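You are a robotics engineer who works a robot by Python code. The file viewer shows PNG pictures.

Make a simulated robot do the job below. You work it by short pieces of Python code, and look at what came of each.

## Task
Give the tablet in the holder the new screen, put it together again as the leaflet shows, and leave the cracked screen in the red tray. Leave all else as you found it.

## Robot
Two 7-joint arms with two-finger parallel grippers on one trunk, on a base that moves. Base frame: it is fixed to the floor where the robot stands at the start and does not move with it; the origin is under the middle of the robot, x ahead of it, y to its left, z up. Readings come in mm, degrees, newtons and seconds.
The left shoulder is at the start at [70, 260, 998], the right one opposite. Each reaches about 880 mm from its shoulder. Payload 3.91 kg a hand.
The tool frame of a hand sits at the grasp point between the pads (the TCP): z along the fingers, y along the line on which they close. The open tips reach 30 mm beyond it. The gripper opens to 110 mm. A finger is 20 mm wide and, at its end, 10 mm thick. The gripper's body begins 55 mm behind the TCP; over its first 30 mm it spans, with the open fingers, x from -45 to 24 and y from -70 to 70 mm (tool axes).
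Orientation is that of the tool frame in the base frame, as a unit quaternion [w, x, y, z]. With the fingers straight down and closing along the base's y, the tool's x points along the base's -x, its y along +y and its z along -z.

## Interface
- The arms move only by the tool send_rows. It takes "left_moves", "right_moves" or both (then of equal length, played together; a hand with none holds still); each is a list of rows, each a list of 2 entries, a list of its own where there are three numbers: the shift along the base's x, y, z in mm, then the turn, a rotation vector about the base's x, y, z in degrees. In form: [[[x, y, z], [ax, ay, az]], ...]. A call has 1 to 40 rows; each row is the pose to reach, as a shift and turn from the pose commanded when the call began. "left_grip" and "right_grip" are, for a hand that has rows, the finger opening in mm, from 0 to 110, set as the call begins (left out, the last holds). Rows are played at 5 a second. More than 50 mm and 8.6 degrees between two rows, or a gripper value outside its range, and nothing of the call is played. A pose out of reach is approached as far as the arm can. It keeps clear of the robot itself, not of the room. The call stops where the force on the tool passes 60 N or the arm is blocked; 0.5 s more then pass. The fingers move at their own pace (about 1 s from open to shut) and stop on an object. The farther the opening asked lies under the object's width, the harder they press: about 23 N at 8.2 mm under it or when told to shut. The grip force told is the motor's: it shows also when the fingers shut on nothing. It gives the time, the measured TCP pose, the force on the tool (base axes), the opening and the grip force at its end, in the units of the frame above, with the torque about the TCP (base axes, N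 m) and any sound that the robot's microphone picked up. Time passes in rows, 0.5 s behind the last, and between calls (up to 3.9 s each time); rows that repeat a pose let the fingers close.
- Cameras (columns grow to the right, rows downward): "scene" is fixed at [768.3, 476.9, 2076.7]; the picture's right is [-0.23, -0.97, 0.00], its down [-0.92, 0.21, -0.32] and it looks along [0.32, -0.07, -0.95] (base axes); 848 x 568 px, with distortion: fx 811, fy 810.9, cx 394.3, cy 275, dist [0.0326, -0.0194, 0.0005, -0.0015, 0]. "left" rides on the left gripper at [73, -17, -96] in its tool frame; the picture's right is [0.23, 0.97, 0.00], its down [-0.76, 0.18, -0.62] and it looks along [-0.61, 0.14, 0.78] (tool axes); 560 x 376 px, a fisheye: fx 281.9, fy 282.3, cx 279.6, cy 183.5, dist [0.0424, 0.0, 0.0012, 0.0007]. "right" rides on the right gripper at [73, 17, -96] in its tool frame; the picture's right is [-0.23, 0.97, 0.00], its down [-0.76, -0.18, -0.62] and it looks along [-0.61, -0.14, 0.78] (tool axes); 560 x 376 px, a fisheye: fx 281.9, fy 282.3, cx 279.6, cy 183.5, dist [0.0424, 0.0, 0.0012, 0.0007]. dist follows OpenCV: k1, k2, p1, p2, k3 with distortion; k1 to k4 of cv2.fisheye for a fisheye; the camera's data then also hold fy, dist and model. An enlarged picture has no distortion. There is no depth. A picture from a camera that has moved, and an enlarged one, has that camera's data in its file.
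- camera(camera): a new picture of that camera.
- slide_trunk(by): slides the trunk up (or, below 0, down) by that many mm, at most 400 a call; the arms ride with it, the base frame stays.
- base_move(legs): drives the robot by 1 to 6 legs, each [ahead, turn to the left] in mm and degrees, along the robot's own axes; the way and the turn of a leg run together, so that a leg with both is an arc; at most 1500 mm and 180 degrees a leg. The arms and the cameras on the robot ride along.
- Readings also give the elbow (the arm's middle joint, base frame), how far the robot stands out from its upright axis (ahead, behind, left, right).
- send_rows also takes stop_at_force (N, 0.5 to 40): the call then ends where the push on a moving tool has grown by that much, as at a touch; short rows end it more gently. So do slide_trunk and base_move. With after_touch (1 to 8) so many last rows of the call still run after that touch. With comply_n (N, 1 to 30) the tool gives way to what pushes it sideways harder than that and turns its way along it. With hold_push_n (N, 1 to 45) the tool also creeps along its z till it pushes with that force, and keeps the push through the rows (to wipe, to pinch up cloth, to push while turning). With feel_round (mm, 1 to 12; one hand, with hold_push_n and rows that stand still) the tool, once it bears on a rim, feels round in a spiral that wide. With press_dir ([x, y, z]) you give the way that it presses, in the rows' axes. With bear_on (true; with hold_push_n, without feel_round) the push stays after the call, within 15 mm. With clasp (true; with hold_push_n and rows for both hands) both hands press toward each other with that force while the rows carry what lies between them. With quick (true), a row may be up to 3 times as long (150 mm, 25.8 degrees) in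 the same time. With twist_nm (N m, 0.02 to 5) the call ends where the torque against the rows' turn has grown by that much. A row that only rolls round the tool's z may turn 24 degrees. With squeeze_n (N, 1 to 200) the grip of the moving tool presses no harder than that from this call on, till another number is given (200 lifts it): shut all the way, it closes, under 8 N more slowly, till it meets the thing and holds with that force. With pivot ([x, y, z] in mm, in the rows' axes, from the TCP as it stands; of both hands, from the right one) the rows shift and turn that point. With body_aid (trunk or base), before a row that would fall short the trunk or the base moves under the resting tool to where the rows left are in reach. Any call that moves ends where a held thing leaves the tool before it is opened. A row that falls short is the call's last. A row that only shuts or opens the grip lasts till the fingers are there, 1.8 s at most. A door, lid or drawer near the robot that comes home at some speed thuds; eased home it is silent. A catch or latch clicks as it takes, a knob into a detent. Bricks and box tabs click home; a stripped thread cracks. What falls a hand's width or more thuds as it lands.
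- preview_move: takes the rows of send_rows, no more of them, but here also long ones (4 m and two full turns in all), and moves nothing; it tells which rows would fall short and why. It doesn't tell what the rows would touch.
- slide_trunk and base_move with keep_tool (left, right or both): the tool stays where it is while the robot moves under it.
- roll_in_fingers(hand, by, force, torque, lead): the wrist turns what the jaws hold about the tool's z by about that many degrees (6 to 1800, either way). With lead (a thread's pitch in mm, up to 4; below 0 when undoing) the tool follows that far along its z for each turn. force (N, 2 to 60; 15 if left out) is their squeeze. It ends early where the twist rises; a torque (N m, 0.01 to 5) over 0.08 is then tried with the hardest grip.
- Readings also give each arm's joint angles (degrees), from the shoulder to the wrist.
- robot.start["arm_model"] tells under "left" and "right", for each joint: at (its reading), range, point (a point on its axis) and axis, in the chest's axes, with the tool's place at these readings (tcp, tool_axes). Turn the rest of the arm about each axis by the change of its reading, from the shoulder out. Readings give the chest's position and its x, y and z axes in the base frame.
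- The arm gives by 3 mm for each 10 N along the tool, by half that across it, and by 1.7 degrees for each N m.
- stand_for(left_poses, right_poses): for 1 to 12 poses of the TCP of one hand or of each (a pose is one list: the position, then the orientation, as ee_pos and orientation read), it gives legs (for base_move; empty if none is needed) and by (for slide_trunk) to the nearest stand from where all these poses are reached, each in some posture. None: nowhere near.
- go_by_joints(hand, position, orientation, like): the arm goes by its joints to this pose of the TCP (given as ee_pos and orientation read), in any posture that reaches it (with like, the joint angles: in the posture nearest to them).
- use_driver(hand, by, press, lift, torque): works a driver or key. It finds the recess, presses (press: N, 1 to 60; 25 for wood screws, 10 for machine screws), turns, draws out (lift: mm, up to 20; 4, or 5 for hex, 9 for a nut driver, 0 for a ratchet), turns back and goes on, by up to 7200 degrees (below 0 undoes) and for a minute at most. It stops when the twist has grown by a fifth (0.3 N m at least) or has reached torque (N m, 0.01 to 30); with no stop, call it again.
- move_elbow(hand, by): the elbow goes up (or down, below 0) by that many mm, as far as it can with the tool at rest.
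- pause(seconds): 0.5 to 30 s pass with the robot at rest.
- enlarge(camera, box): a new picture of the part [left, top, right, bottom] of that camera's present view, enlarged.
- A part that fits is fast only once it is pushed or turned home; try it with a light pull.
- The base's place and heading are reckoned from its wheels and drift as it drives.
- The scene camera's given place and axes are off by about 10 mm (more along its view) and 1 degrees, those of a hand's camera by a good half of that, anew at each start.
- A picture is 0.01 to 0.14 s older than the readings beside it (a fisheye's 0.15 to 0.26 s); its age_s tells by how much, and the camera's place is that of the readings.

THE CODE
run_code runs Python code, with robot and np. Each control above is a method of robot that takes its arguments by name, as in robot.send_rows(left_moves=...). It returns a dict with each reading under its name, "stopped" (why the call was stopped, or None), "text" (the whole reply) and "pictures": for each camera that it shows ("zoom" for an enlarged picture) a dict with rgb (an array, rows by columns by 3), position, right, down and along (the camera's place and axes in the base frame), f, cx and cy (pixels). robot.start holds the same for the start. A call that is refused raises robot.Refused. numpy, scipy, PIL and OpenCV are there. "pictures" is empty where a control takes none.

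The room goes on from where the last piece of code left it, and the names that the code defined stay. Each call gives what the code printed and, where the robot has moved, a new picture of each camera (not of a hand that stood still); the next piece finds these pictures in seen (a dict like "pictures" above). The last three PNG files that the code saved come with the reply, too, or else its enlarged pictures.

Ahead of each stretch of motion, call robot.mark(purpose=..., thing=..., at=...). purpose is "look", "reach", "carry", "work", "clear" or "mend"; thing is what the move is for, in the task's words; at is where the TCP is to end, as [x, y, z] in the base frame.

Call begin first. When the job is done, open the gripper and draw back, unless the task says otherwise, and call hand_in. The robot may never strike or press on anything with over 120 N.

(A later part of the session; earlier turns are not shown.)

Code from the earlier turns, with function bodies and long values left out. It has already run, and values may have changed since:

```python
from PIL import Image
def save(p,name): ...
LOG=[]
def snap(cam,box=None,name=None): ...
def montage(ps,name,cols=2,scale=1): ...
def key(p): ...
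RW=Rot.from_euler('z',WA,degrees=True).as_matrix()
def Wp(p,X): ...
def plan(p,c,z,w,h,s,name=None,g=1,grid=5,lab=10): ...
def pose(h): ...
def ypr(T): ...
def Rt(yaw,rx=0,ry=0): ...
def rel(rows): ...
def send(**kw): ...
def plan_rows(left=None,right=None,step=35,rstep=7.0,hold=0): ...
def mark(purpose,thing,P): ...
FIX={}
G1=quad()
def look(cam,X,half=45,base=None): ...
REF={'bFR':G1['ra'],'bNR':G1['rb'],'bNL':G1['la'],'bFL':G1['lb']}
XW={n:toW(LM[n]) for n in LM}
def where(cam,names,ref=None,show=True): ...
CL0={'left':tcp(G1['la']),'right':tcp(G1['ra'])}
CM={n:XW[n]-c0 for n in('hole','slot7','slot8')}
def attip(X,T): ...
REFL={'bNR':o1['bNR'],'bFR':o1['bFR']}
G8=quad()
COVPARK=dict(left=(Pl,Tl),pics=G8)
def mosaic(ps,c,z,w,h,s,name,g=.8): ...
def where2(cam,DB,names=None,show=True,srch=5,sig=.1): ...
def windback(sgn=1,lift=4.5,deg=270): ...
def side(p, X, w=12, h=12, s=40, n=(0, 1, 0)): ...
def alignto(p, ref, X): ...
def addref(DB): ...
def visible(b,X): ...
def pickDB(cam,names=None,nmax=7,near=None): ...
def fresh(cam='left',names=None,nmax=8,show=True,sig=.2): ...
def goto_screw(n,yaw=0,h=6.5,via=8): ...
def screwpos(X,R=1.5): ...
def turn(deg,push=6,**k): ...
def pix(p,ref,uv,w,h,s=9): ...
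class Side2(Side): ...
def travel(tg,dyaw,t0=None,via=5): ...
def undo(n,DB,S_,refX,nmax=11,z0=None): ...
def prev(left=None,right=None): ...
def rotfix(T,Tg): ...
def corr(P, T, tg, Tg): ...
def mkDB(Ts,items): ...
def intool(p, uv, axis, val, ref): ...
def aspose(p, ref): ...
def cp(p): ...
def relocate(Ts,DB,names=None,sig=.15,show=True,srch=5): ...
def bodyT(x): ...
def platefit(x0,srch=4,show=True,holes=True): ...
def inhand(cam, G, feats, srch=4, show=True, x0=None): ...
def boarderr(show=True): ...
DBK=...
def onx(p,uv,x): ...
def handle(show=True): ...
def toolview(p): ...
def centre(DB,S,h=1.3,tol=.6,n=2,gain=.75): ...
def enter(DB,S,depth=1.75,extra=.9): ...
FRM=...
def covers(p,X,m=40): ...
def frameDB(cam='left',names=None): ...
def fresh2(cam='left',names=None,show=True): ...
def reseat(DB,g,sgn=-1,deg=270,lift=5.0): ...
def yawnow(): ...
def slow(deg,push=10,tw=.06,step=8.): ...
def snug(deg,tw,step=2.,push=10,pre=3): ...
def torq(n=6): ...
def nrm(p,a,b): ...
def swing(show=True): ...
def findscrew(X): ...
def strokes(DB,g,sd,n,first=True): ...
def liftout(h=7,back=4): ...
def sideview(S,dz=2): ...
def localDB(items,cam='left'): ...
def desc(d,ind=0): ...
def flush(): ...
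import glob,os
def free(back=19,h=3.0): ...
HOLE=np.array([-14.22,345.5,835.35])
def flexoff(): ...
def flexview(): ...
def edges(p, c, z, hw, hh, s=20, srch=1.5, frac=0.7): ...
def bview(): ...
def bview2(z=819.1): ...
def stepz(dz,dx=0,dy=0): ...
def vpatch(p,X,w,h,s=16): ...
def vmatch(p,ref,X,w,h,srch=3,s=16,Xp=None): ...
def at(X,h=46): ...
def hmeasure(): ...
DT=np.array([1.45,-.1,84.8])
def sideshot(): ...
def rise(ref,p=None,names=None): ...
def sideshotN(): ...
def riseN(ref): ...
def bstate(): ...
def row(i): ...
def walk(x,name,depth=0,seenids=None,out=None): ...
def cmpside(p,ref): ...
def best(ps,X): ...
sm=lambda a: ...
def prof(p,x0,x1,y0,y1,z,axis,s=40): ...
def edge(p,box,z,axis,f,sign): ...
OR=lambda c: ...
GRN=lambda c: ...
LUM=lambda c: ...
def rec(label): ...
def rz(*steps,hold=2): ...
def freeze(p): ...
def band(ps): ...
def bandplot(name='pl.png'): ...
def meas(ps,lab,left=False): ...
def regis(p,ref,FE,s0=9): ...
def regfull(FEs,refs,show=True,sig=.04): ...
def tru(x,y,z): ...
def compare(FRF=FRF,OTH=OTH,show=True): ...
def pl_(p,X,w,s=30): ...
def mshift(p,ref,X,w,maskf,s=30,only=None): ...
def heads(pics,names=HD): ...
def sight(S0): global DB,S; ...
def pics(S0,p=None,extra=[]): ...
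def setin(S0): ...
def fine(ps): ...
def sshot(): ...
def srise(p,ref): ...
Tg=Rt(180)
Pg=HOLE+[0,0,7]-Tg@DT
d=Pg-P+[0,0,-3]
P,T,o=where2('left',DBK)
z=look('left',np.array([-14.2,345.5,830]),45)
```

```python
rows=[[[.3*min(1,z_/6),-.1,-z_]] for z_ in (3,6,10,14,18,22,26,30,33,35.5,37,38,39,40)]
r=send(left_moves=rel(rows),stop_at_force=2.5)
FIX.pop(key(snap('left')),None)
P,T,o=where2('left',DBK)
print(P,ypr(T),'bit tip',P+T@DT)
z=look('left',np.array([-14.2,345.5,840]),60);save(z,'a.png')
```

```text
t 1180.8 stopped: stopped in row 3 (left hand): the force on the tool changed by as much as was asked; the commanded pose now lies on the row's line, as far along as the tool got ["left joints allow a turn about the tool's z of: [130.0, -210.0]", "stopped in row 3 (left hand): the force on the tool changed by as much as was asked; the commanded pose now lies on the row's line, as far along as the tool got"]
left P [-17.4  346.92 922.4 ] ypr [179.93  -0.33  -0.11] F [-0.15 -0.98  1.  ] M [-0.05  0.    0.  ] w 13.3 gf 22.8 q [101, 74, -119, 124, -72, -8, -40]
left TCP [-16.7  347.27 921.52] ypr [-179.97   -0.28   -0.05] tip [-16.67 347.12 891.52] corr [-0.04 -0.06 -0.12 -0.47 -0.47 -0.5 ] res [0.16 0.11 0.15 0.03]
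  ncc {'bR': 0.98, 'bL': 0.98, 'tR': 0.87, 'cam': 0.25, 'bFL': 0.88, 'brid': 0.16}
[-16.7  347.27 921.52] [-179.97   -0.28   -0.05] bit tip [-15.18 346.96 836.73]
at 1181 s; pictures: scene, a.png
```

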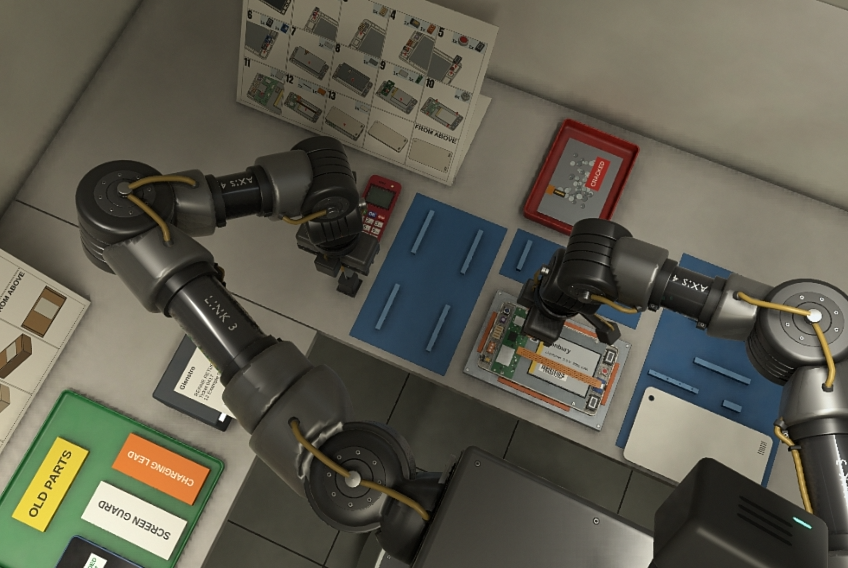

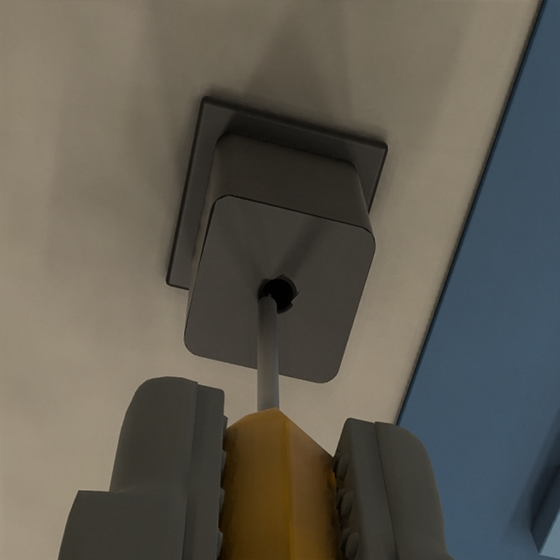

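```python
rows=[[[.6,-.9,.8]],[[1.1,-1.6,.6]]]+[[[1.2,-1.7,-z_]] for z_ in (1,2.5,4.5,7,10,14,18,22,26,30,32.5,34,35,36,37)]
r=send(left_moves=rel(rows),stop_at_force=3)
FIX.pop(key(snap('left')),None)
P,T,o=where2('left',DBK)
print(P,ypr(T),'bit tip',P+T@DT)
z=look('left',np.array([-14.2,345.5,840]),60);save(z,'a.png')
```

```text
t 1184.5 stopped: None ["left joints allow a turn about the tool's z of: [130.0, -210.0]"]
left P [-14.85 345.82 886.9 ] ypr [179.93  -0.25   0.04] F [-0.66 -0.11 -0.9 ] M [-0.03 -0.03 -0.03] w 13.3 gf 23.3 q [94, 72, -120, 120, -66, -11, -42]
left TCP [-15.39 346.42 885.67] ypr [-179.95   -0.21    0.02] tip [-15.41 346.31 855.67] corr [-0.02 -0.01  0.01 -0.11 -0.98 -0.22] res [0.05 0.03 0.05]
  ncc {'bR': 0.99, 'bL': 0.98, 'tR': 0.89, 'brid': 0.17}
[-15.39 346.42 885.67] [-179.95   -0.21    0.02] bit tip [-13.98 346.21 800.87]
at 1184 s; pictures: scene, left, a.png
```

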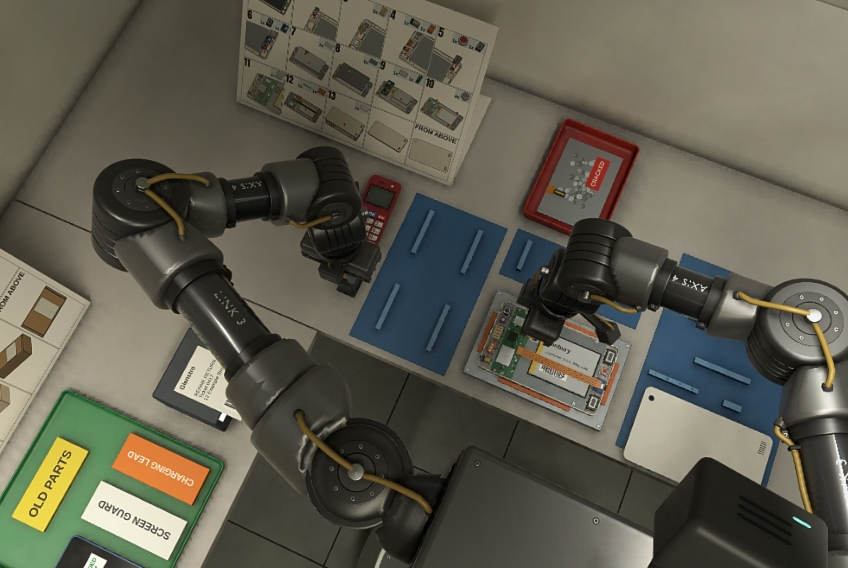

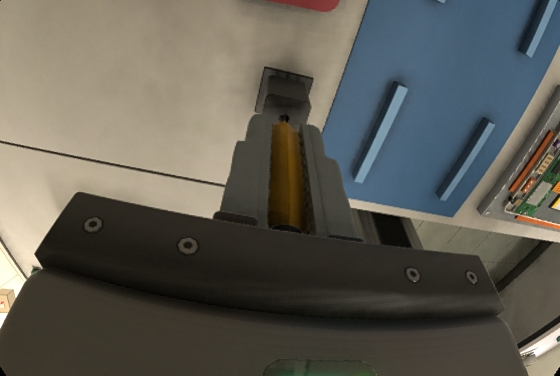

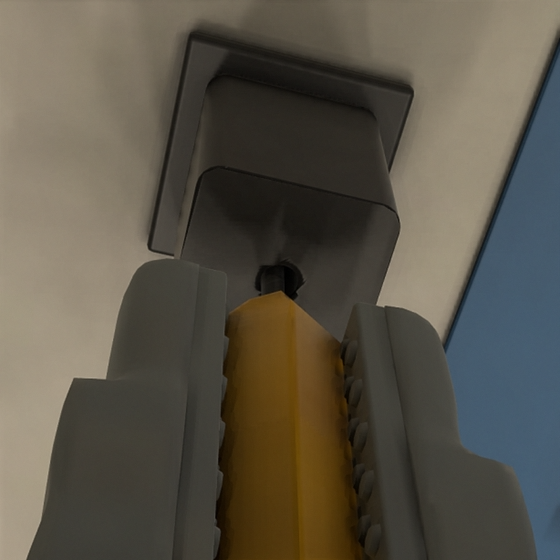

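```python
r=send(left_moves=rel([[[0,-.2,-.6]],[[0,-.3,-1.2]],[[0,-.3,-1.8]]]),stop_at_force=2.5)
mark('clear','screwdriver',[16,345,895])
r=send(left_moves=rel([[[0,0,0]],[[0,0,0]]]),left_grip=27)
z=look('left',np.array([-14.2,345.5,860]),80);save(z,'a.png')
for i in range(len(LOG)-400,0,-1):
    pass
print(desc(COVPARK),desc(G8),desc(G1),desc(REFL),desc(REF),XW,CM,CL0)
```

```text
t 1185.8 stopped: stopped in row 3 (left hand): the force on the tool changed by as much as was asked; the commanded pose now lies on the row's line, as far along as the tool got ["left joints allow a turn about the tool's z of: [130.0, -210.0]", "stopped in row 3 (left hand): the force on the tool changed by as much as was asked; the commanded pose now lies on the row's line, as far along as the tool got"]
left P [-14.17 346.08 886.9 ] ypr [179.93  -0.25   0.04] F [-0.67 -0.61  0.  ] M [-0.01  0.01  0.02] w 13.3 gf 23.5 q [94, 72, -120, 120, -66, -11, -42]
t 1186.5 stopped: None ["left joints allow a turn about the tool's z of: [130.0, -210.0]"]
left P [-14.13 346.36 886.6 ] ypr [179.93  -0.36   0.  ] F [ 0.16 -0.38 -0.5 ] M [-0.01  0.03  0.  ] w 27.2 gf 0.1 q [94, 72, -120, 120, -66, -11, -42]
{left: [[ -39.78 -148.17  832.64], [[ 0.02  1.    0.  ]
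 [ 1.   -0.02 -0.03]
 [-0.03  0.   -1.  ]]], pics: {ra: <pic right tip [ -42.37 -371.26  803.42] ypr [89.16  1.37 -0.13] w 65.9>, rb: <pic right tip [ -42.37 -371.26  803.42] ypr [89.16  1.37 -0.13] w 65.9>, rc: <pic right tip [ -42.37 -371.26  803.42] ypr [89.16  1.37 -0.13] w 65.9>, la: <pic left tip [ -39.69 -148.98  802.65] ypr [-90.87  -1.54  -0.18] w 65.7>, lb: <pic left tip [ -39.69 -148.98  802.65] ypr [-90.87  -1.54  -0.18] w 65.7>, lc: <pic left tip [ -39.69 -148.98  802.65] ypr [-90.87  -1.54  -0.18] w 65.7>}} {ra: <pic right tip [ -42.37 -371.26  803.42] ypr [89.16  1.37 -0.13] w 65.9>, rb: <pic right tip [ -42.37 -371.26  803.42] ypr [89.16  1.37 -0.13] w 65.9>, rc: <pic right tip [ -42.37 -371.26  803.42] ypr [89.16  1.37 -0.13] w 65.9>, la: <pic left tip [ -39.69 -148.98  802.65] ypr [-90.87  -1.54  -0.18] w 65.7>, lb: <pic left tip [ -39.69 -148.98  802.65] ypr [-90.87  -1.54  -0.18] w 65.7>, lc: <pic left tip [ -39.69 -148.98  802.65] ypr [-90.87  -1.54  -0.18] w 65.7>} {ra: <pic right tip [   0.6  -111.39  815.73] ypr [89.85  0.77 -0.09] w 66.2>, rb: <pic right tip [   0.6  -111.39  815.73] ypr [89.85  0.77 -0.09] w 66.2>, rc: <pic right tip [   0.6  -111.39  815.73] ypr [89.85  0.77 -0.09] w 66.2>, la: <pic left tip [  0.32 110.86 815.11] ypr [-90.04  -0.75  -0.01] w 65.6>, lb: <pic left tip [  0.32 110.86 815.11] ypr [-90.04  -0.75  -0.01] w 65.6>, lc: <pic left tip [  0.32 110.86 815.11] ypr [-90.04  -0.75  -0.01] w 65.6>} {bNR: <pic left tip [ -39.85 -149.57  813.99] ypr [-90.15  -0.94  -0.22] w 65.7>, bFR: <pic left tip [ -39.85 -149.57  813.99] ypr [-90.15  -0.94  -0.22] w 65.7>} {bFR: <pic right tip [   0.6  -111.39  815.73] ypr [89.85  0.77 -0.09] w 66.2>, bNR: <pic right tip [   0.6  -111.39  815.73] ypr [89.85  0.77 -0.09] w 66.2>, bNL: <pic left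 tip [  0.32 110.86 815.11] ypr [-90.04  -0.75  -0.01] w 65.6>, bFL: <pic left tip [  0.32 110.86 815.11] ypr [-90.04  -0.75  -0.01] w 65.6>, mNL: <pic left tip [-14.25  30.31 838.63] ypr [-89.86  -2.61   0.22] w 65.7>, fL: <pic left tip [-14.25  30.31 838.63] ypr [-89.86  -2.61   0.22] w 65.7>, h4: <pic right tip [ -13.97 -214.07  830.91] ypr [90.16  2.33  0.23] w 65.9>, fR: <pic right tip [   2.09 -118.48  833.88] ypr [89.94  2.02  0.06] w 66.2>} {'bFL': array([ 70.09, 109.54, 810.42]), 'bFR': array([  69.44, -110.42,  810.4 ]), 'bNL': array([-69.94, 109.99, 810.38]), 'bNR': array([ -70.6 , -109.9 ,  810.48]), 'hole': array([ 43.79,  88.5 , 821.49]), 'lFR': array([186.98, 139.87, 799.68]), 'lNR': array([-92.7 , 140.09, 799.68]), 'mFL': array([194.61, 124.41, 799.67]), 'mFR': array([ 193.86, -115.44,  799.68]), 'mNL': array([105.09, 124.44, 799.68]), 'mNR': array([ 104.5 , -115.  ,  799.68]), 'rFL': array([ 263.54, -146.96,  799.68]), 'rNL': array([ -85.34, -145.66,  799.68]), 'slot7': array([ 30.15, -93.58, 821.46]), 'slot8': array([-31.76, -93.43, 821.49]), 'fL': array([ 35.84, 107.77, 813.11]), 'fR': array([  35.4 , -108.16,  812.74]), 'h1': array([  44.8, -165. ,  807.7]), 'h2': array([  44.8 , -185.15,  807.7 ]), 'h3': array([  44.8, -205.4,  807.7]), 'h4': array([  44.8 , -225.65,  807.7 ])} {'hole': array([44.34, 88.8 ,  0.  ]), 'slot7': array([ 30.7 , -93.28,  -0.02]), 'slot8': array([-31.21, -93.13,   0.  ])} {'left': (array([  0.31, 111.25, 845.1 ]), array([[ 0.  ,  1.  ,  0.  ],
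       [ 1.  , -0.  , -0.01],
       [-0.01,  0.  , -1.  ]])), 'right': (array([   0.56, -111.79,  845.73]), array([[-0.  , -1.  ,  0.  ],
       [-1.  ,  0.  ,  0.01],
       [-0.01, -0.  , -1.  ]]))}
at 1187 s; pictures: scene, left, a.png
```

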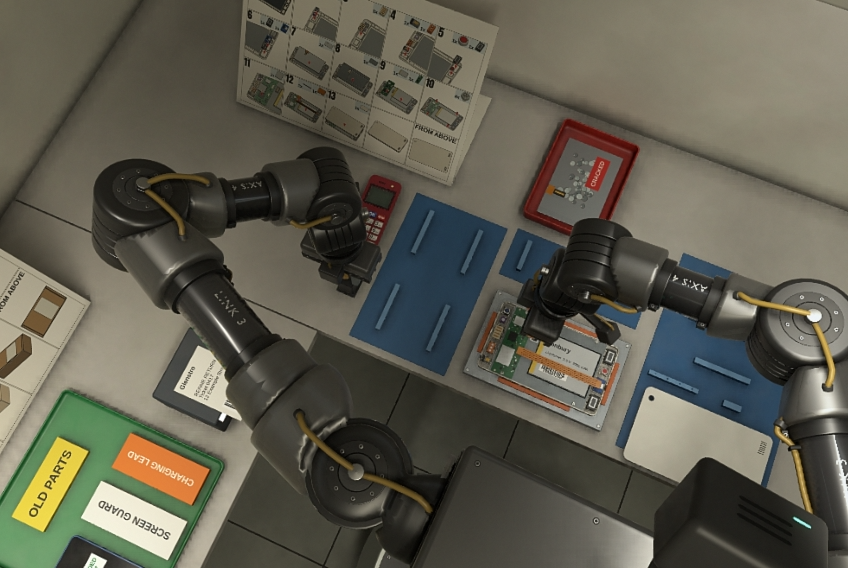

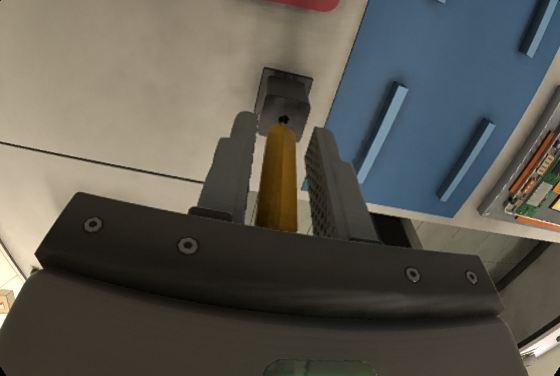

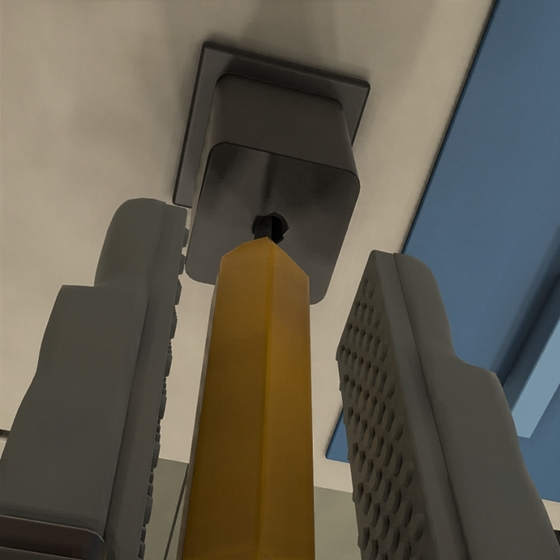

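```python
save(snap('scene',[235,0,375,140]),'a.png');save(snap('scene',[350,40,490,180]),'b.png');save(snap('scene',[470,280,630,440]),'c.png')
```

```text
at 1187 s; pictures: a.png, b.png, c.png
```

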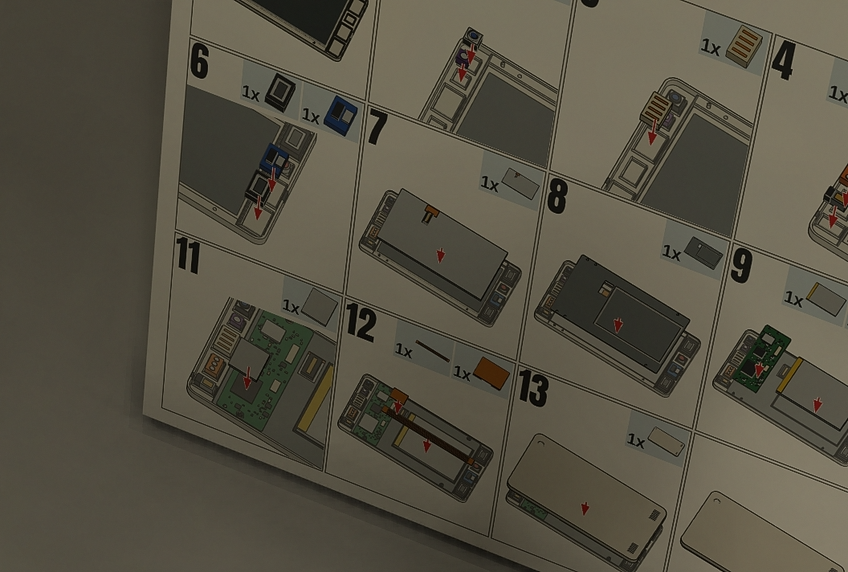

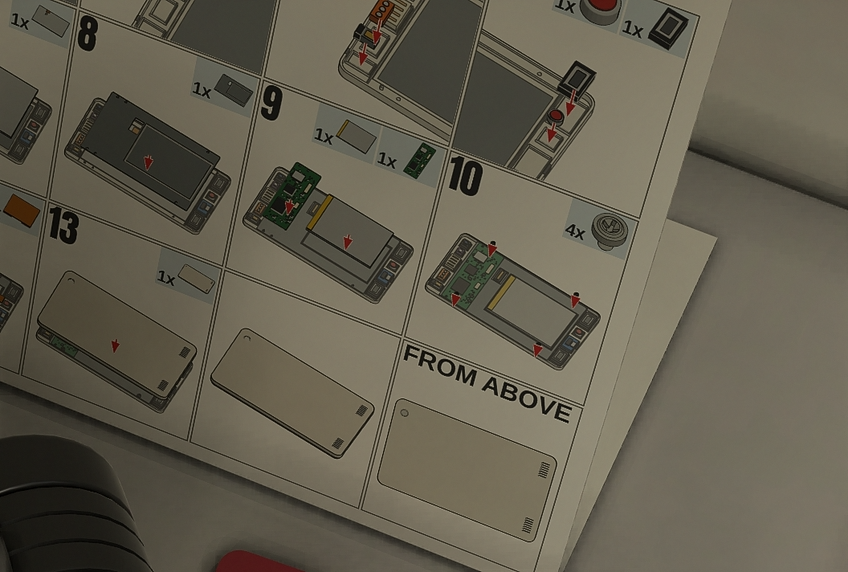

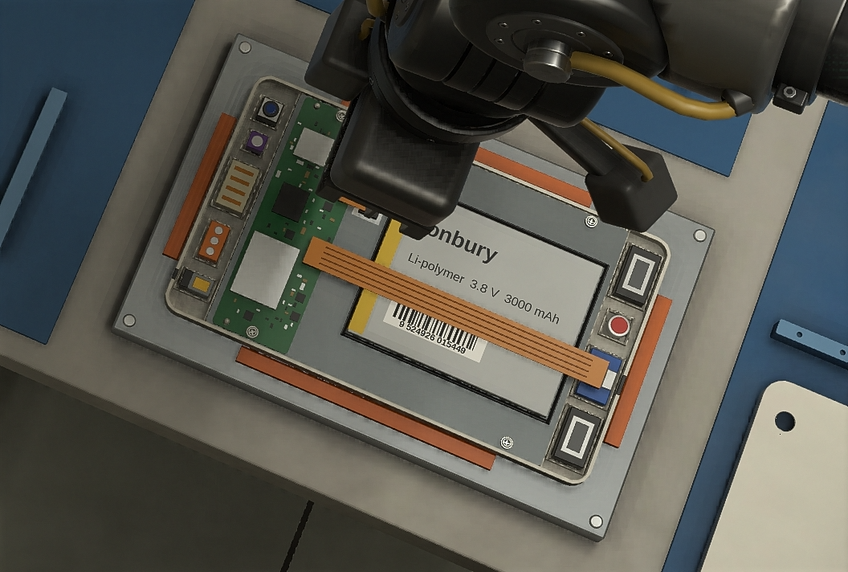

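```python
print(len(LOG))
for i in range(0,45):
    try: print(i,end=' ');x=row(i); 
    except Exception as e: print(e)
```

```text
581
0 0 t=2.3 l tip[-530.6 -137.3 1129.8] F[ 0.5  0.4 -0.4] M[0.   0.   0.02] w110 | r tip[-336.9 -606.1 1164.3] F[-0.7  0.2  0.7] M[-0.   -0.01  0.04] w110 |  [] 
1 1 t=8.1 l tip[-517.9 -318.1  944.9] F[-0.4  0.2  0.6] M[ 0.01 -0.   -0.01] w110 | r tip[-337.2 -606.2 1164.7] F[-0.   0.2  0.8] M[-0.   -0.01 -0.02] w110 |  [] 
2 2 t=13.7 l tip[-518.  -318.1  945. ] F[-0.7  0.1 -0.4] M[ 0.02 -0.01  0.04] w110 | r tip[-360.3 -532.5  944.9] F[-0.4  0.4  0.4] M[ 0.    0.01 -0.01] w110 |  [] 
3 3 t=22.3 l tip[ 17.1 134.1 944.7] F[0.1 0.6 0.8] M[ 0.03 -0.01  0.01] w110 | r tip[   7.6 -130.1  944. ] F[ 0.1  0.3 -0.1] M[-0.04 -0.02 -0.01] w110 |  [] 
4 4 t=23.9 l tip[ -0.6 120.8 829.5] F[ 0.9  0.  -0.4] M[-0.01  0.01 -0.01] w66 | r tip[   2.1 -118.1  830.5] F[ 0.6 -0.4  0.3] M[ 0.02 -0.01 -0.01] w66 |  [] 
5 5 t=25.6 l tip[  1.6 113.3 816.1] F[ 0.1 -0.  -0.1] M[-0.02 -0.01  0.  ] w66 | r tip[  -2.2 -114.9  815.3] F[-0.1 -1.3  2.5] M[-0.   -0.01  0.  ] w66 |  [] stopped in row 5 (right hand):
6 6 t=26.3 l tip[ -0.4 113.1 815. ] F[-1.3  0.1  0.3] M[-0.01  0.    0.02] w66 | r tip[  -0.  -113.9  817.1] F[0.1 0.7 0. ] M[-0.01  0.    0.03] w66 |  [] 
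7 7 t=27.7 l tip[  1.4 111.5 815.5] F[ 0.1 14.1  1.4] M[ 0.38  0.01 -0.08] w66 | r tip[  -0.2 -111.   817.1] F[ -1.2 -13.6   1.7] M[-0.36  0.01  0.01] w66 |  [] 
8 8 t=29.7 l tip[ -0.7 111.  829.5] F[ 0.3 17.8 -1.3] M[ 0.47 -0.03 -0.08] w66 | r tip[   0.8 -112.5  832. ] F[ -0.  -17.8  -1.3] M[-0.52  0.04  0.11] w66 |  [] 
9 9 t=31.2 l tip[ -0.3 111.2 816.5] F[ 0.5 18.6 -0.9] M[ 0.48 -0.02 -0.02] w66 | r tip[  -0.3 -111.4  817.9] F[ -0.6 -18.   -1.2] M[-0.47 -0.01  0.04] w66 |  [] 
10 10 t=32.4 l tip[ -1.4 110.9 816.5] F[ 4.5 26.1  7. ] M[ 0.62  0.19 -0.48] w65 | r tip[   1.1 -110.6  817.1] F[ -4.1 -23.9   5.6] M[-0.57  0.14 -0.34] w66 |  [] 
11 11 t=34.1 l tip[ -2.1 111.5 817.2] F[ 6.3 29.6 -5.7] M[ 0.85 -0.39 -0.98] w64 | r tip[   3.1 -111.2  818.8] F[ -8.8 -28.1  -5.2] M[-0.85  0.39 -0.87] w64 |  ['heard: pop'] 
12 12 t=36.2 l tip[ -1.9 111.2 837. ] F[-1.1 15.8 -0.8] M[ 0.38 -0.15 -0.13] w66 | r tip[   2.  -112.3  837.6] F[  0.2 -16.3  -0.9] M[-0.46  0.11  0.  ] w65 |  [] 
13 13 t=39.4 l tip[ -40.2 -176.6  821.4] F[-0.9  2.6  7.7] M[ 0.09 -0.01  0.02] w66 | r tip[ -40.  -343.8  819.9] F[-0.8  0.4  0.2] M[-0.02 -0.    0.04] w66 |  [] 
14 14 t=40.8 l tip[ -39.6 -176.3  843.3] F[0.1 0.5 0. ] M[-0.02 -0.01 -0.01] w66 | r tip[ -39.8 -343.6  819.9] F[0.3 0.3 0.5] M[-0.01  0.01 -0.02] w66 |  [] 
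15 15 t=43.1 l tip[-13.2  30.  839.6] F[ 0.5  0.1 -1.2] M[ 0.01 -0.02  0.02] w66 | r tip[ -14.6 -212.1  831.2] F[-1.   0.2 -0.5] M[ 0.01 -0.01 -0.01] w66 |  [] 
16 16 t=44.7 l tip[-15.3  23.8 822.2] F[-0.2 -0.  -0.1] M[ 0.02 -0.02  0.01] w66 | r tip[ -11.5 -202.8  812.5] F[ 0.1  0.2 -0.1] M[-0.01  0.01  0.  ] w66 |  [] 
17 17 t=45.4 l tip[-16.5  21.3 822.1] F[ 0.8  2.2 -1. ] M[ 0.07 -0.01  0.01] w66 | r tip[ -11.6 -200.8  811.1] F[ 0.3 -3.   0.5] M[-0.06  0.01 -0.02] w66 |  [] 
18 18 t=46.8 l tip[-14.9  20.8 820.3] F[-1.8 28.   3.4] M[ 0.68 -0.1  -0.06] w66 | r tip[ -12.1 -200.6  811. ] F[  1.2 -28.2   0.6] M[-0.65 -0.06  0.04] w66 |  [] 
19 19 t=49.7 l tip[-19.7 -16.8 828.6] F[ 0.3 28.2 -0.1] M[ 0.66  0.08 -0.02] w66 | r tip[ -18.7 -239.5  828.2] F[ -0.6 -28.8   0.3] M[-0.65 -0.08  0.13] w66 |  [] 
20 20 t=54.9 l tip[ -40.9 -149.   815.7] F[-0.9 27.4  0.4] M[ 0.67  0.08 -0.15] w66 | r tip[ -38.7 -372.6  814.5] F[  1.4 -27.7  -0.3] M[-0.62 -0.11  0.04] w66 |  [] 
21 21 t=57.0 l tip[ -40.1 -149.7  805. ] F[-1.  24.3  2.8] M[ 0.58 -0.02 -0.15] w66 | r tip[ -41.8 -370.7  803.7] F[  1.9 -24.2   2.2] M[-0.57  0.17 -0.05] w66 |  [] 
22 22 t=58.5 l tip[ -42.2 -144.4  834.1] F[-0.3 -0.3  0. ] M[-0.   -0.01  0.  ] w66 | r tip[ -40.1 -377.3  833.3] F[ 0.3 -0.1 -1. ] M[-0.01 -0.05  0.04] w66 |  [] 
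23 23 t=61.9 l tip[ -9.7  33.3 833.9] F[0.5 0.1 0.8] M[ 0.01 -0.02  0.  ] w24 | r tip[ -0.7 -40.3 838.6] F[ 0.5  0.7 -0.2] M[ 0.03 -0.   -0.01] w88 |  [] 
24 24 t=64.0 l tip[ -9.6  33.2 833.8] F[-0.1 -1.   0.1] M[-0.04 -0.    0.02] w24 | r tip[ -1.  -38.4 820.7] F[-0.2 -1.1  1.2] M[0.05 0.06 0.02] w88 |  ['heard: pop'] stopped in row 7 (right hand):
25 25 t=65.2 l tip[-10.5  32.9 835.2] F[-0.4  0.7  0.1] M[-0.01  0.01 -0.03] w24 | r tip[ -1.  -38.3 820.2] F[-0.  -2.  16.7] M[-0.01  0.18  0.05] w88 |  [] 
26 26 t=66.6 l tip[-10.7  33.4 818.6] F[ 0.1 -0.7  0.4] M[-0.02 -0.01  0.02] w20 | r tip[ -1.  -38.2 820.2] F[-0.3 -1.1 17.5] M[-0.03  0.2   0.05] w88 |  [] 
27 27 t=68.4 l tip[-10.4  33.7 818.8] F[-0.2  3.2  0.6] M[ 0.09 -0.1  -0.04] w12 | r tip[ -1.  -38.2 820.2] F[ 0.2 -2.  16.7] M[0.   0.15 0.01] w88 |  [] 
28 28 t=70.8 l tip[ -9.1  33.5 828.1] F[ 0.6 -0.6 -0.5] M[-0.02 -0.02 -0.02] w12 | r tip[ -1.  -38.2 820.2] F[ 0.3 -2.1 21.1] M[-0.06  0.14  0.03] w88 |  ['heard: pop'] 
29 29 t=73.7 l tip[128.1 291.3 819.8] F[-0.4 -0.8 -0.8] M[ 0.02 -0.03  0.02] w12 | r tip[ -1.1 -38.2 820.2] F[ 0.6 -1.7 18.2] M[0.01 0.21 0.05] w88 |  [] 
30 30 t=74.7 l tip[129.1 290.1 812.1] F[-0.1 -0.4  0.2] M[-0.02 -0.01 -0.01] w12 | r tip[ -1.1 -38.2 820.2] F[ 0.4 -1.6 18. ] M[-0.02  0.15  0.01] w88 |  [] 
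31 31 t=76.8 l tip[128.3 291.  839. ] F[0.2 0.6 0.2] M[-0.02  0.01  0.  ] w28 | r tip[ -1.2 -38.2 820.2] F[ 1.8 -2.  17.3] M[-0.06  0.14 -0.01] w88 |  [] 
32 32 t=79.0 l tip[ 25.6  40.3 833.1] F[ 0.2 -0.1  0. ] M[-0.01 -0.02 -0.01] w28 | r tip[ -1.1 -38.1 820.3] F[-1.7 -0.5 19.3] M[0.06 0.14 0.03] w88 |  [] 
33 33 t=79.5 l tip[ 25.7  40.7 833.2] F[ 0.1 -0.2 -0.2] M[ 0.03 -0.01 -0.01] w28 | r tip[ -1.  -38.1 820.3] F[-1.5  0.2 18.6] M[0.05 0.24 0.01] w88 |  [] 
34 34 t=81.1 l tip[ 26.3  34.4 818.8] F[-0.7 -0.5  0.2] M[ 0.02  0.   -0.01] w28 | r tip[ -1.  -38.2 820.2] F[ 0.4  0.5 18.7] M[ 0.03  0.18 -0.01] w88 |  [] 
35 35 t=82.4 l tip[ 24.8  34.2 817.4] F[2.1 0.9 1.8] M[ 0.02 -0.02  0.04] w21 | r tip[ -1.1 -38.3 820.2] F[-0.6 -1.1 19.1] M[ 0.06  0.14 -0.02] w88 |  [] 
36 36 t=84.4 l tip[ 25.   33.8 832.3] F[ 0.1 -0.7 -0.9] M[-0.01 -0.04 -0.02] w20 | r tip[ -1.1 -38.2 820.2] F[ 1.  -0.6 16.9] M[0.02 0.13 0.01] w88 |  [] 
37 37 t=87.5 l tip[ 92.1 181.8 818.5] F[ 0.1 -0.2 -0.3] M[ 0.01 -0.   -0.01] w20 | r tip[ -1.1 -38.2 820.2] F[-0.6 -1.9 19.4] M[-0.03  0.23 -0.01] w88 |  [] 
38 38 t=89.3 l tip[ 91.  179.7 811.5] F[ 0.7 -1.6 -0.2] M[ 0.03 -0.02 -0.02] w20 | r tip[ -1.1 -38.2 820.2] F[-0.1 -1.1 19.5] M[-0.01  0.19 -0.02] w88 |  [] 
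39 39 t=90.6 l tip[ 91.2 179.9 811.5] F[-0.3 -0.6  1. ] M[ 0.01  0.01 -0.01] w20 | r tip[ -1.2 -38.1 820.2] F[-0.5 -1.5 18.9] M[-0.04  0.16 -0.01] w88 |  [] stopped in row 3 (left hand): 
40 40 t=91.9 l tip[ 92.3 179.  834.5] F[-0.3  0.2 -0.6] M[ 0.01  0.02 -0.03] w32 | r tip[ -3.9 -44.5 846.7] F[-0.5 -0.5  0.5] M[-0.01  0.02  0.01] w88 |  [] 
41 41 t=94.8 l tip[-14.2 346.2 941.3] F[ 1.1 -0.2  0.5] M[ 0.    0.01 -0.01] w32 | r tip[   1.  -272.6  873.1] F[-1.   0.2  0.6] M[0.01 0.01 0.  ] w88 |  [] 
42 42 t=96.7 l tip[-11.7 346.  855.3] F[-0.2 -1.1  0.1] M[ 0.01 -0.01 -0.03] w27 | r tip[   0.9 -272.4  873.4] F[ 0.1 -0.6 -0.1] M[0.01 0.04 0.04] w88 |  [] 
43 43 t=97.4 l tip[-15.  345.2 856.3] F[-0.  -0.1 -0.5] M[0.02 0.03 0.  ] w21 | r tip[   1.  -272.4  873.2] F[ 0.2 -0.3 -0.1] M[ 0.01 -0.    0.  ] w88 |  [] 
44 44 t=98.8 l tip[-15.2 344.6 856.4] F[0.6 0.3 0.5] M[-0.01  0.   -0.01] w13 | r tip[   1.  -272.3  873.2] F[ 0.5 -0.2  0.7] M[ 0.01 -0.    0.  ] w88 |  []
at 1187 s; pictures: none, as the robot has not moved
```

```python
TL=Rt(270,-3.2);TR=Rt(90,3.2)
PL,_=attip([-39.7,-145,821],TL);PR,_=attip([-42.3,-375.5,821],TR)
wl=[([4,346,891],Rt(180),14),([22,340,903],Rt(180),20),([24,285,920],Rt(184),35),([-30,-90,900],TL,42),(PL+[0,0,22],TL,30),(PL,TL,14)]
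wr=[([15,-20,905],Rt(90,5),30),([-36,-320,898],TR,30),(PR+[0,0,22],TR,25),(PR,TR,14)]
kw=plan_rows(wl,wr,step=35,rstep=7.5)
print(len(kw['left_moves']))
Lp=[pose('left')[0]+np.array(r_[0])@RW for r_ in kw['left_moves']];Rp=[pose('right')[0]+np.array(r_[0])@RW for r_ in kw['right_moves']]
for a,b,r_ in zip(Lp,Rp,kw['left_moves']):print(np.round(a),np.round(b),round(np.linalg.norm(a-b)),round(np.linalg.norm(r_[1])))
pv=robot.preview_move(**kw);print(pv['text'][:600])
```

```text
21
[ -8. 346. 888.] [ 26.  32. 904.] 317 0
[  6. 345. 892.] [ 21.   8. 904.] 338 0
[ 21. 340. 902.] [ 16. -16. 905.] 357 0
[ 23. 310. 912.] [ 11. -41. 905.] 351 2
[ 23. 278. 920.] [  7. -65. 904.] 344 6
[ 18. 247. 918.] [  3. -89. 903.] 337 13
[ 14. 215. 916.] [  -1. -113.  903.] 329 20
[  9. 184. 915.] [  -5. -138.  902.] 322 27
[  5. 153. 913.] [  -9. -162.  902.] 315 34
[  0. 122. 911.] [ -13. -186.  901.] 308 42
[ -4.  90. 910.] [ -17. -210.  901.] 301 49
[ -9.  59. 908.] [ -21. -235.  900.] 294 56
[-13.  28. 906.] [ -26. -259.  899.] 287 63
[-18.  -4. 905.] [ -30. -283.  899.] 280 70
[-22. -35. 903.] [ -34. -307.  898.] 273 78
[-27. -66. 901.] [ -37. -329.  894.] 263 85
[-31. -96. 897.] [ -39. -348.  886.] 252 90
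[ -36. -122.  884.] [ -41. -366.  878.] 245 90
[ -40. -143.  871.] [ -42. -377.  868.] 234 90
[ -40. -143.  858.] [ -42. -377.  857.] 234 90
[ -40. -143.  851.] [ -42. -377.  851.] 234 90
every row is in reach
at 1187 s; pictures: scene
```

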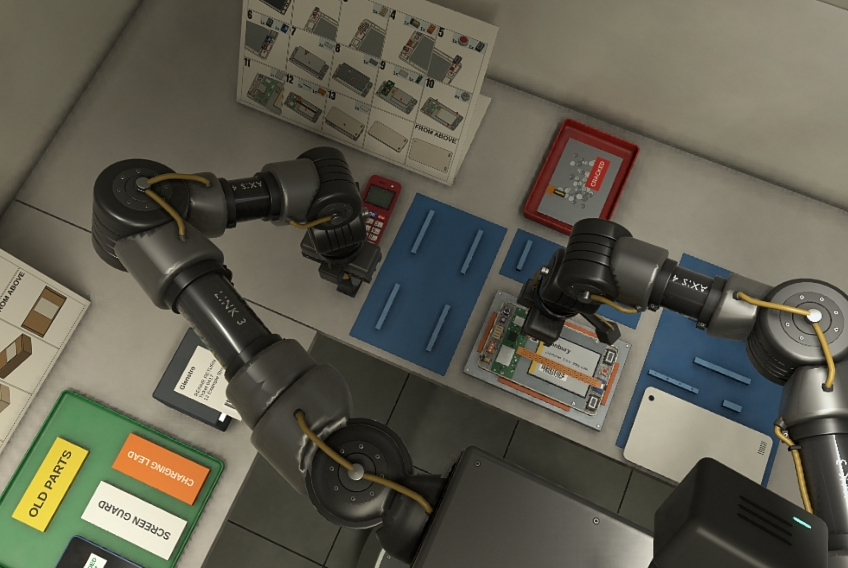

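```python
print(desc(FRM))
```

```text
{purple: [[27.1, 88.8, 816.9], 7], cam: [[44.1, 88.6, 818.6], 8], sim: [[4, 88.5, 817.4], [12, 18]], dots: [[-24, 88.6, 817.2], [8, 16]], yellow: [[-45, 86, 817], 8], spkF: [[40, -89.5, 817.4], [10, 16]], spkN: [[-40.5, -89.3, 817.4], [10, 16]], usb: [[-10.4, -91, 817], [12, 12]], red: [[14, -90, 819], 7]}
at 1187 s; pictures: none, as the robot has not moved
```

```python
b=snap('scene')
SC={n:look('scene',np.array(X,float),24,b) for n,X in dict(FL=[62,102,814],NL=[-62,102,814],FR=[62,-102,814],NR=[-62,-102,814]).items()}
print({n:p['rgb'].shape for n,p in SC.items()}, cp(SC['FL'])['position'])
ims=[plan(SC[n],c,817,36,36,18,None,.9,2,4) for n,c in (('FL',[60,100]),('FR',[60,-100]),('NL',[-60,100]),('NR',[-60,-100]))]
montage(ims,'a.png',2)
```

```text
{'FL': (572, 848, 3), 'NL': (572, 848, 3), 'FR': (572, 848, 3), 'NR': (572, 848, 3)} [-365.15   85.42 2089.48]
at 1187 s; pictures: a.png
```

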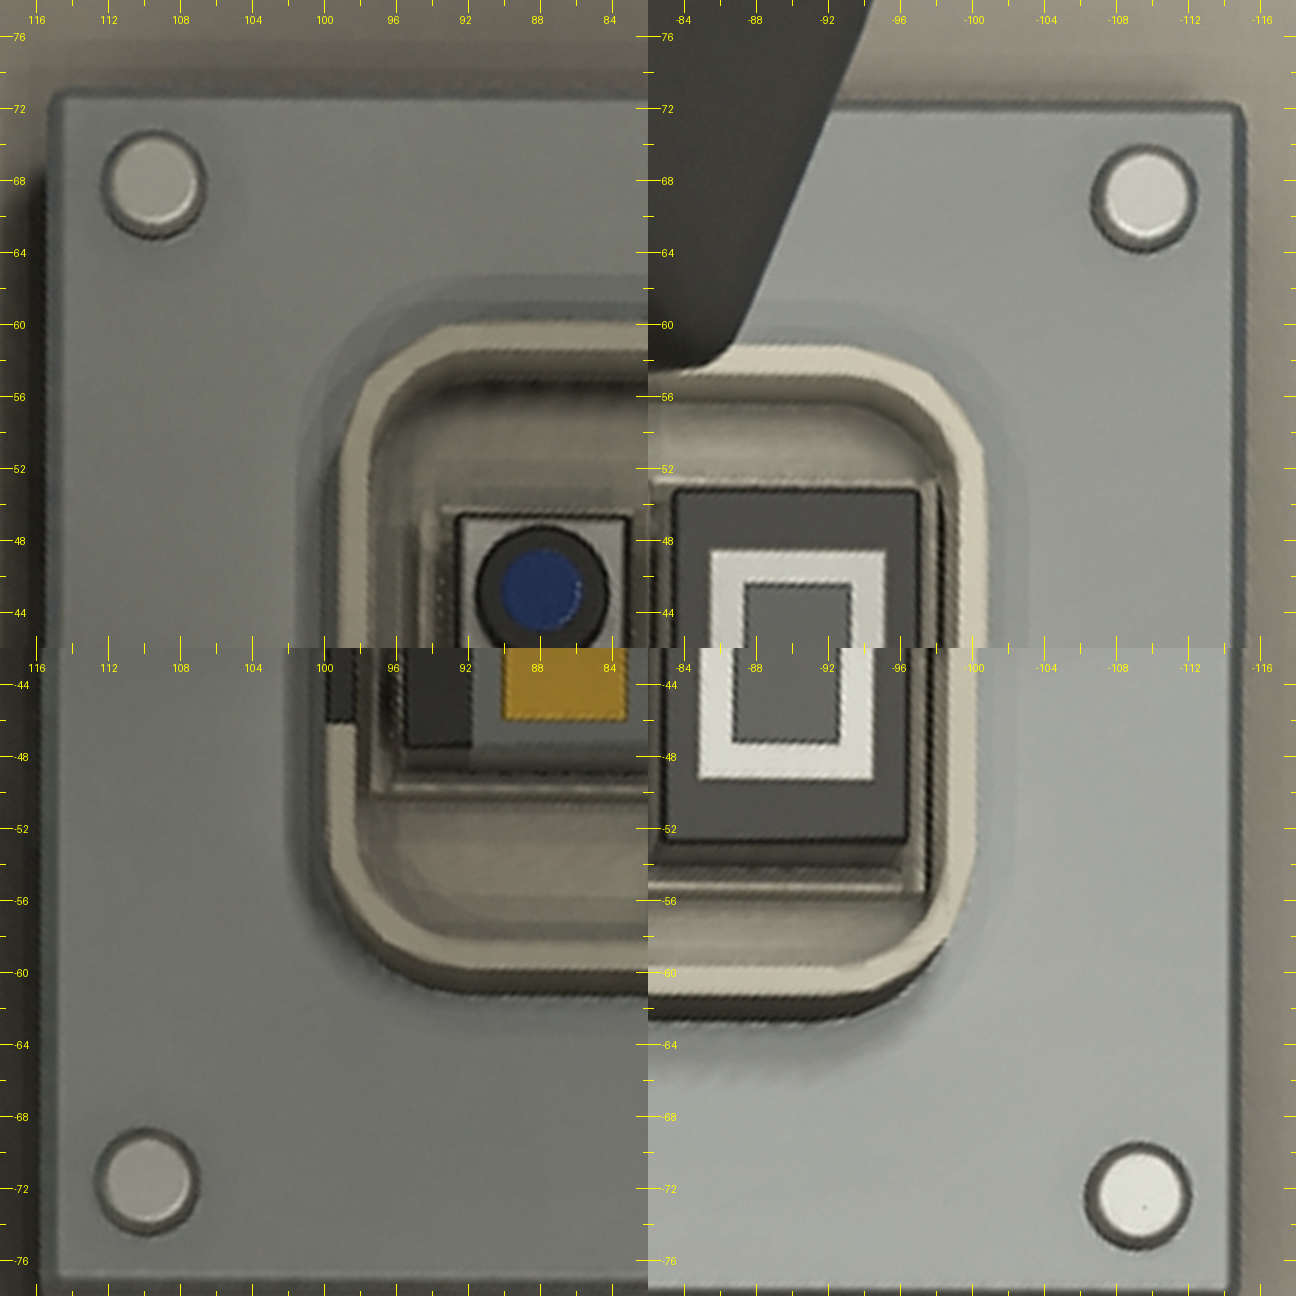

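```python
FRC=np.array([-.35,-.4]);FRY=-.35
mark('reach','cover',PL)
r=send(left_grip=66,right_grip=66,**kw)
FIX.pop(key(snap('left')),None);FIX.pop(key(snap('right')),None)
P,T,oL=where('left',['bNR','bFR'],REFL)
```

```text
t 1191.4 stopped: None ["left joints allow a turn about the tool's z of: [290.0, -60.0]", "right joints allow a turn about the tool's z of: [90.0, -250.0]"]
left P [ -40.45 -144.04  851.  ] ypr [-89.96  -3.28   0.11] F [ 0.94 -0.43  0.  ] M [0.   0.   0.04] w 66.3 gf 0.0 q [84, -7, -112, 106, -68, -12, 114]
right P [ -42.05 -377.8   850.6 ] ypr [90.3   3.18 -0.06] F [ 0.24  0.18 -0.3 ] M [0.01 0.01 0.02] w 65.2 gf 0.1 q [86, 44, -118, 130, -64, -21, 79]
left TCP [ -39.13 -144.5   848.24] ypr [-89.91  -3.37   0.15] tip [ -39.21 -146.27  818.29] corr [-0.   -0.01 -0.04 -0.1  -0.39  0.02] res [0.02 0.02]
  ncc {'bNR': np.float64(0.83), 'bFR': np.float64(0.99)}
at 1191 s; pictures: scene, right, left, 5727_zoom.png, 5728_zoom.png
```

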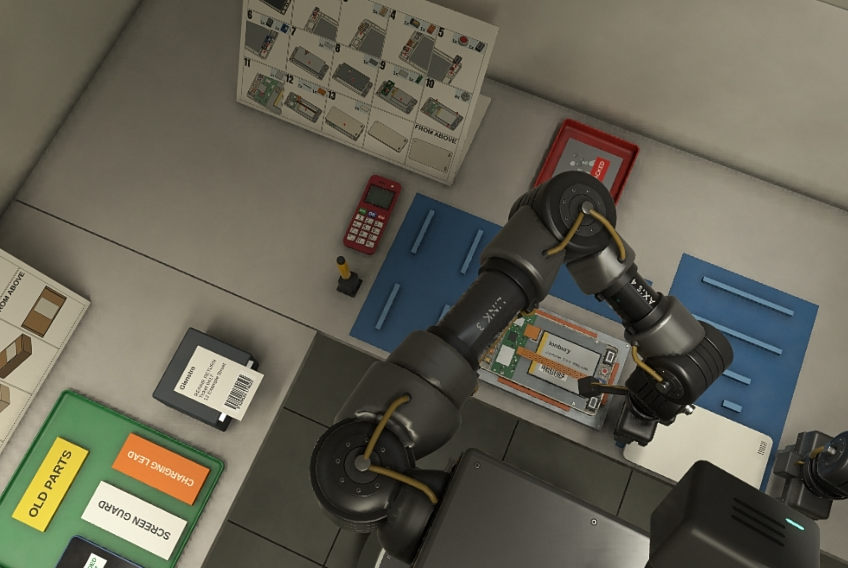

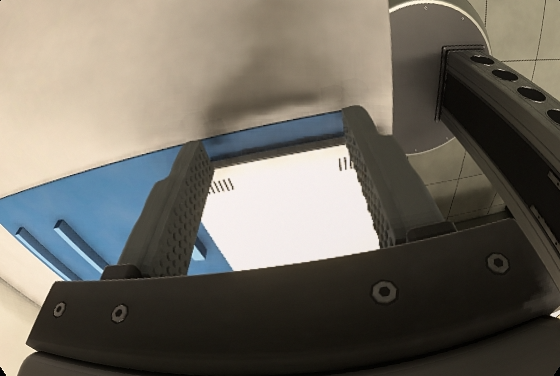

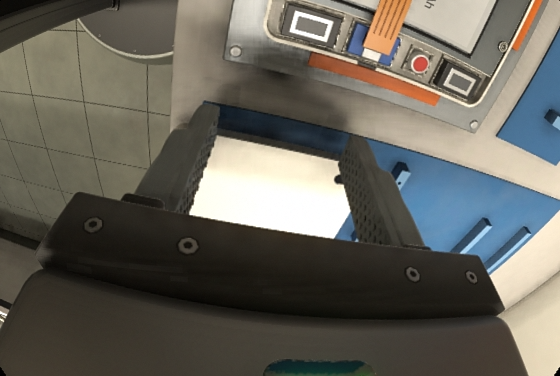

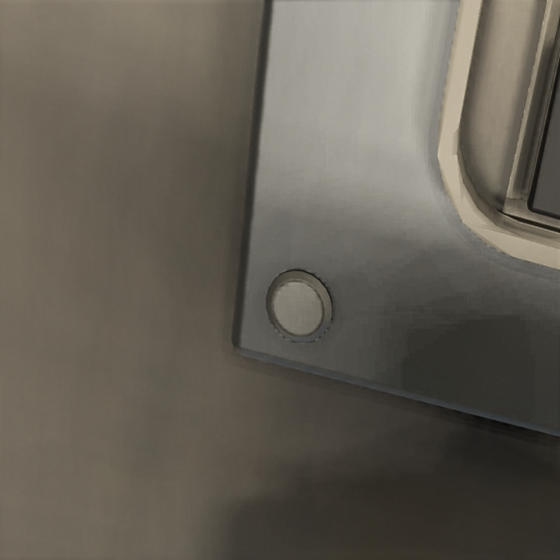

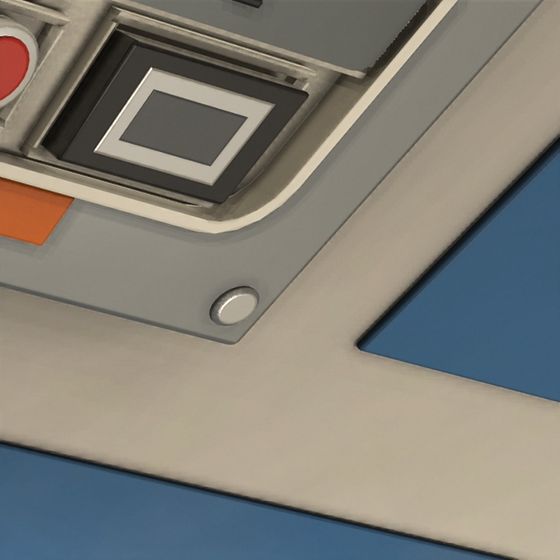

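```python
bL=snap('left');bR=snap('right')
print(desc(bL),desc(bR))
tl=[look('left',np.array([x,-160,808.]),45,bL) for x in (-70,-40,-10,5)]
tr=[look('right',np.array([x,-360,808.]),45,bR) for x in (-70,-40,-10,5)]
mosaic(tl,[-40,-165],810.2,40,130,10,'a.png',.8);mosaic(tr,[-40,-355],810.2,40,130,10,'b.png',.8)
montage([np.array(Image.open('a.png')),np.array(Image.open('b.png'))],'a.png',2);os.remove('b.png')
montage(tl[:3]+tr[:3],'c.png',3)
```

```text
<pic left tip [ -39.21 -146.27  818.29] ypr [-89.91  -3.37   0.15] w 66.3> <pic right tip [ -42.41 -375.74  820.32] ypr [90.27  3.37 -0.02] w 65.2>
at 1191 s; pictures: a.png, c.png
```

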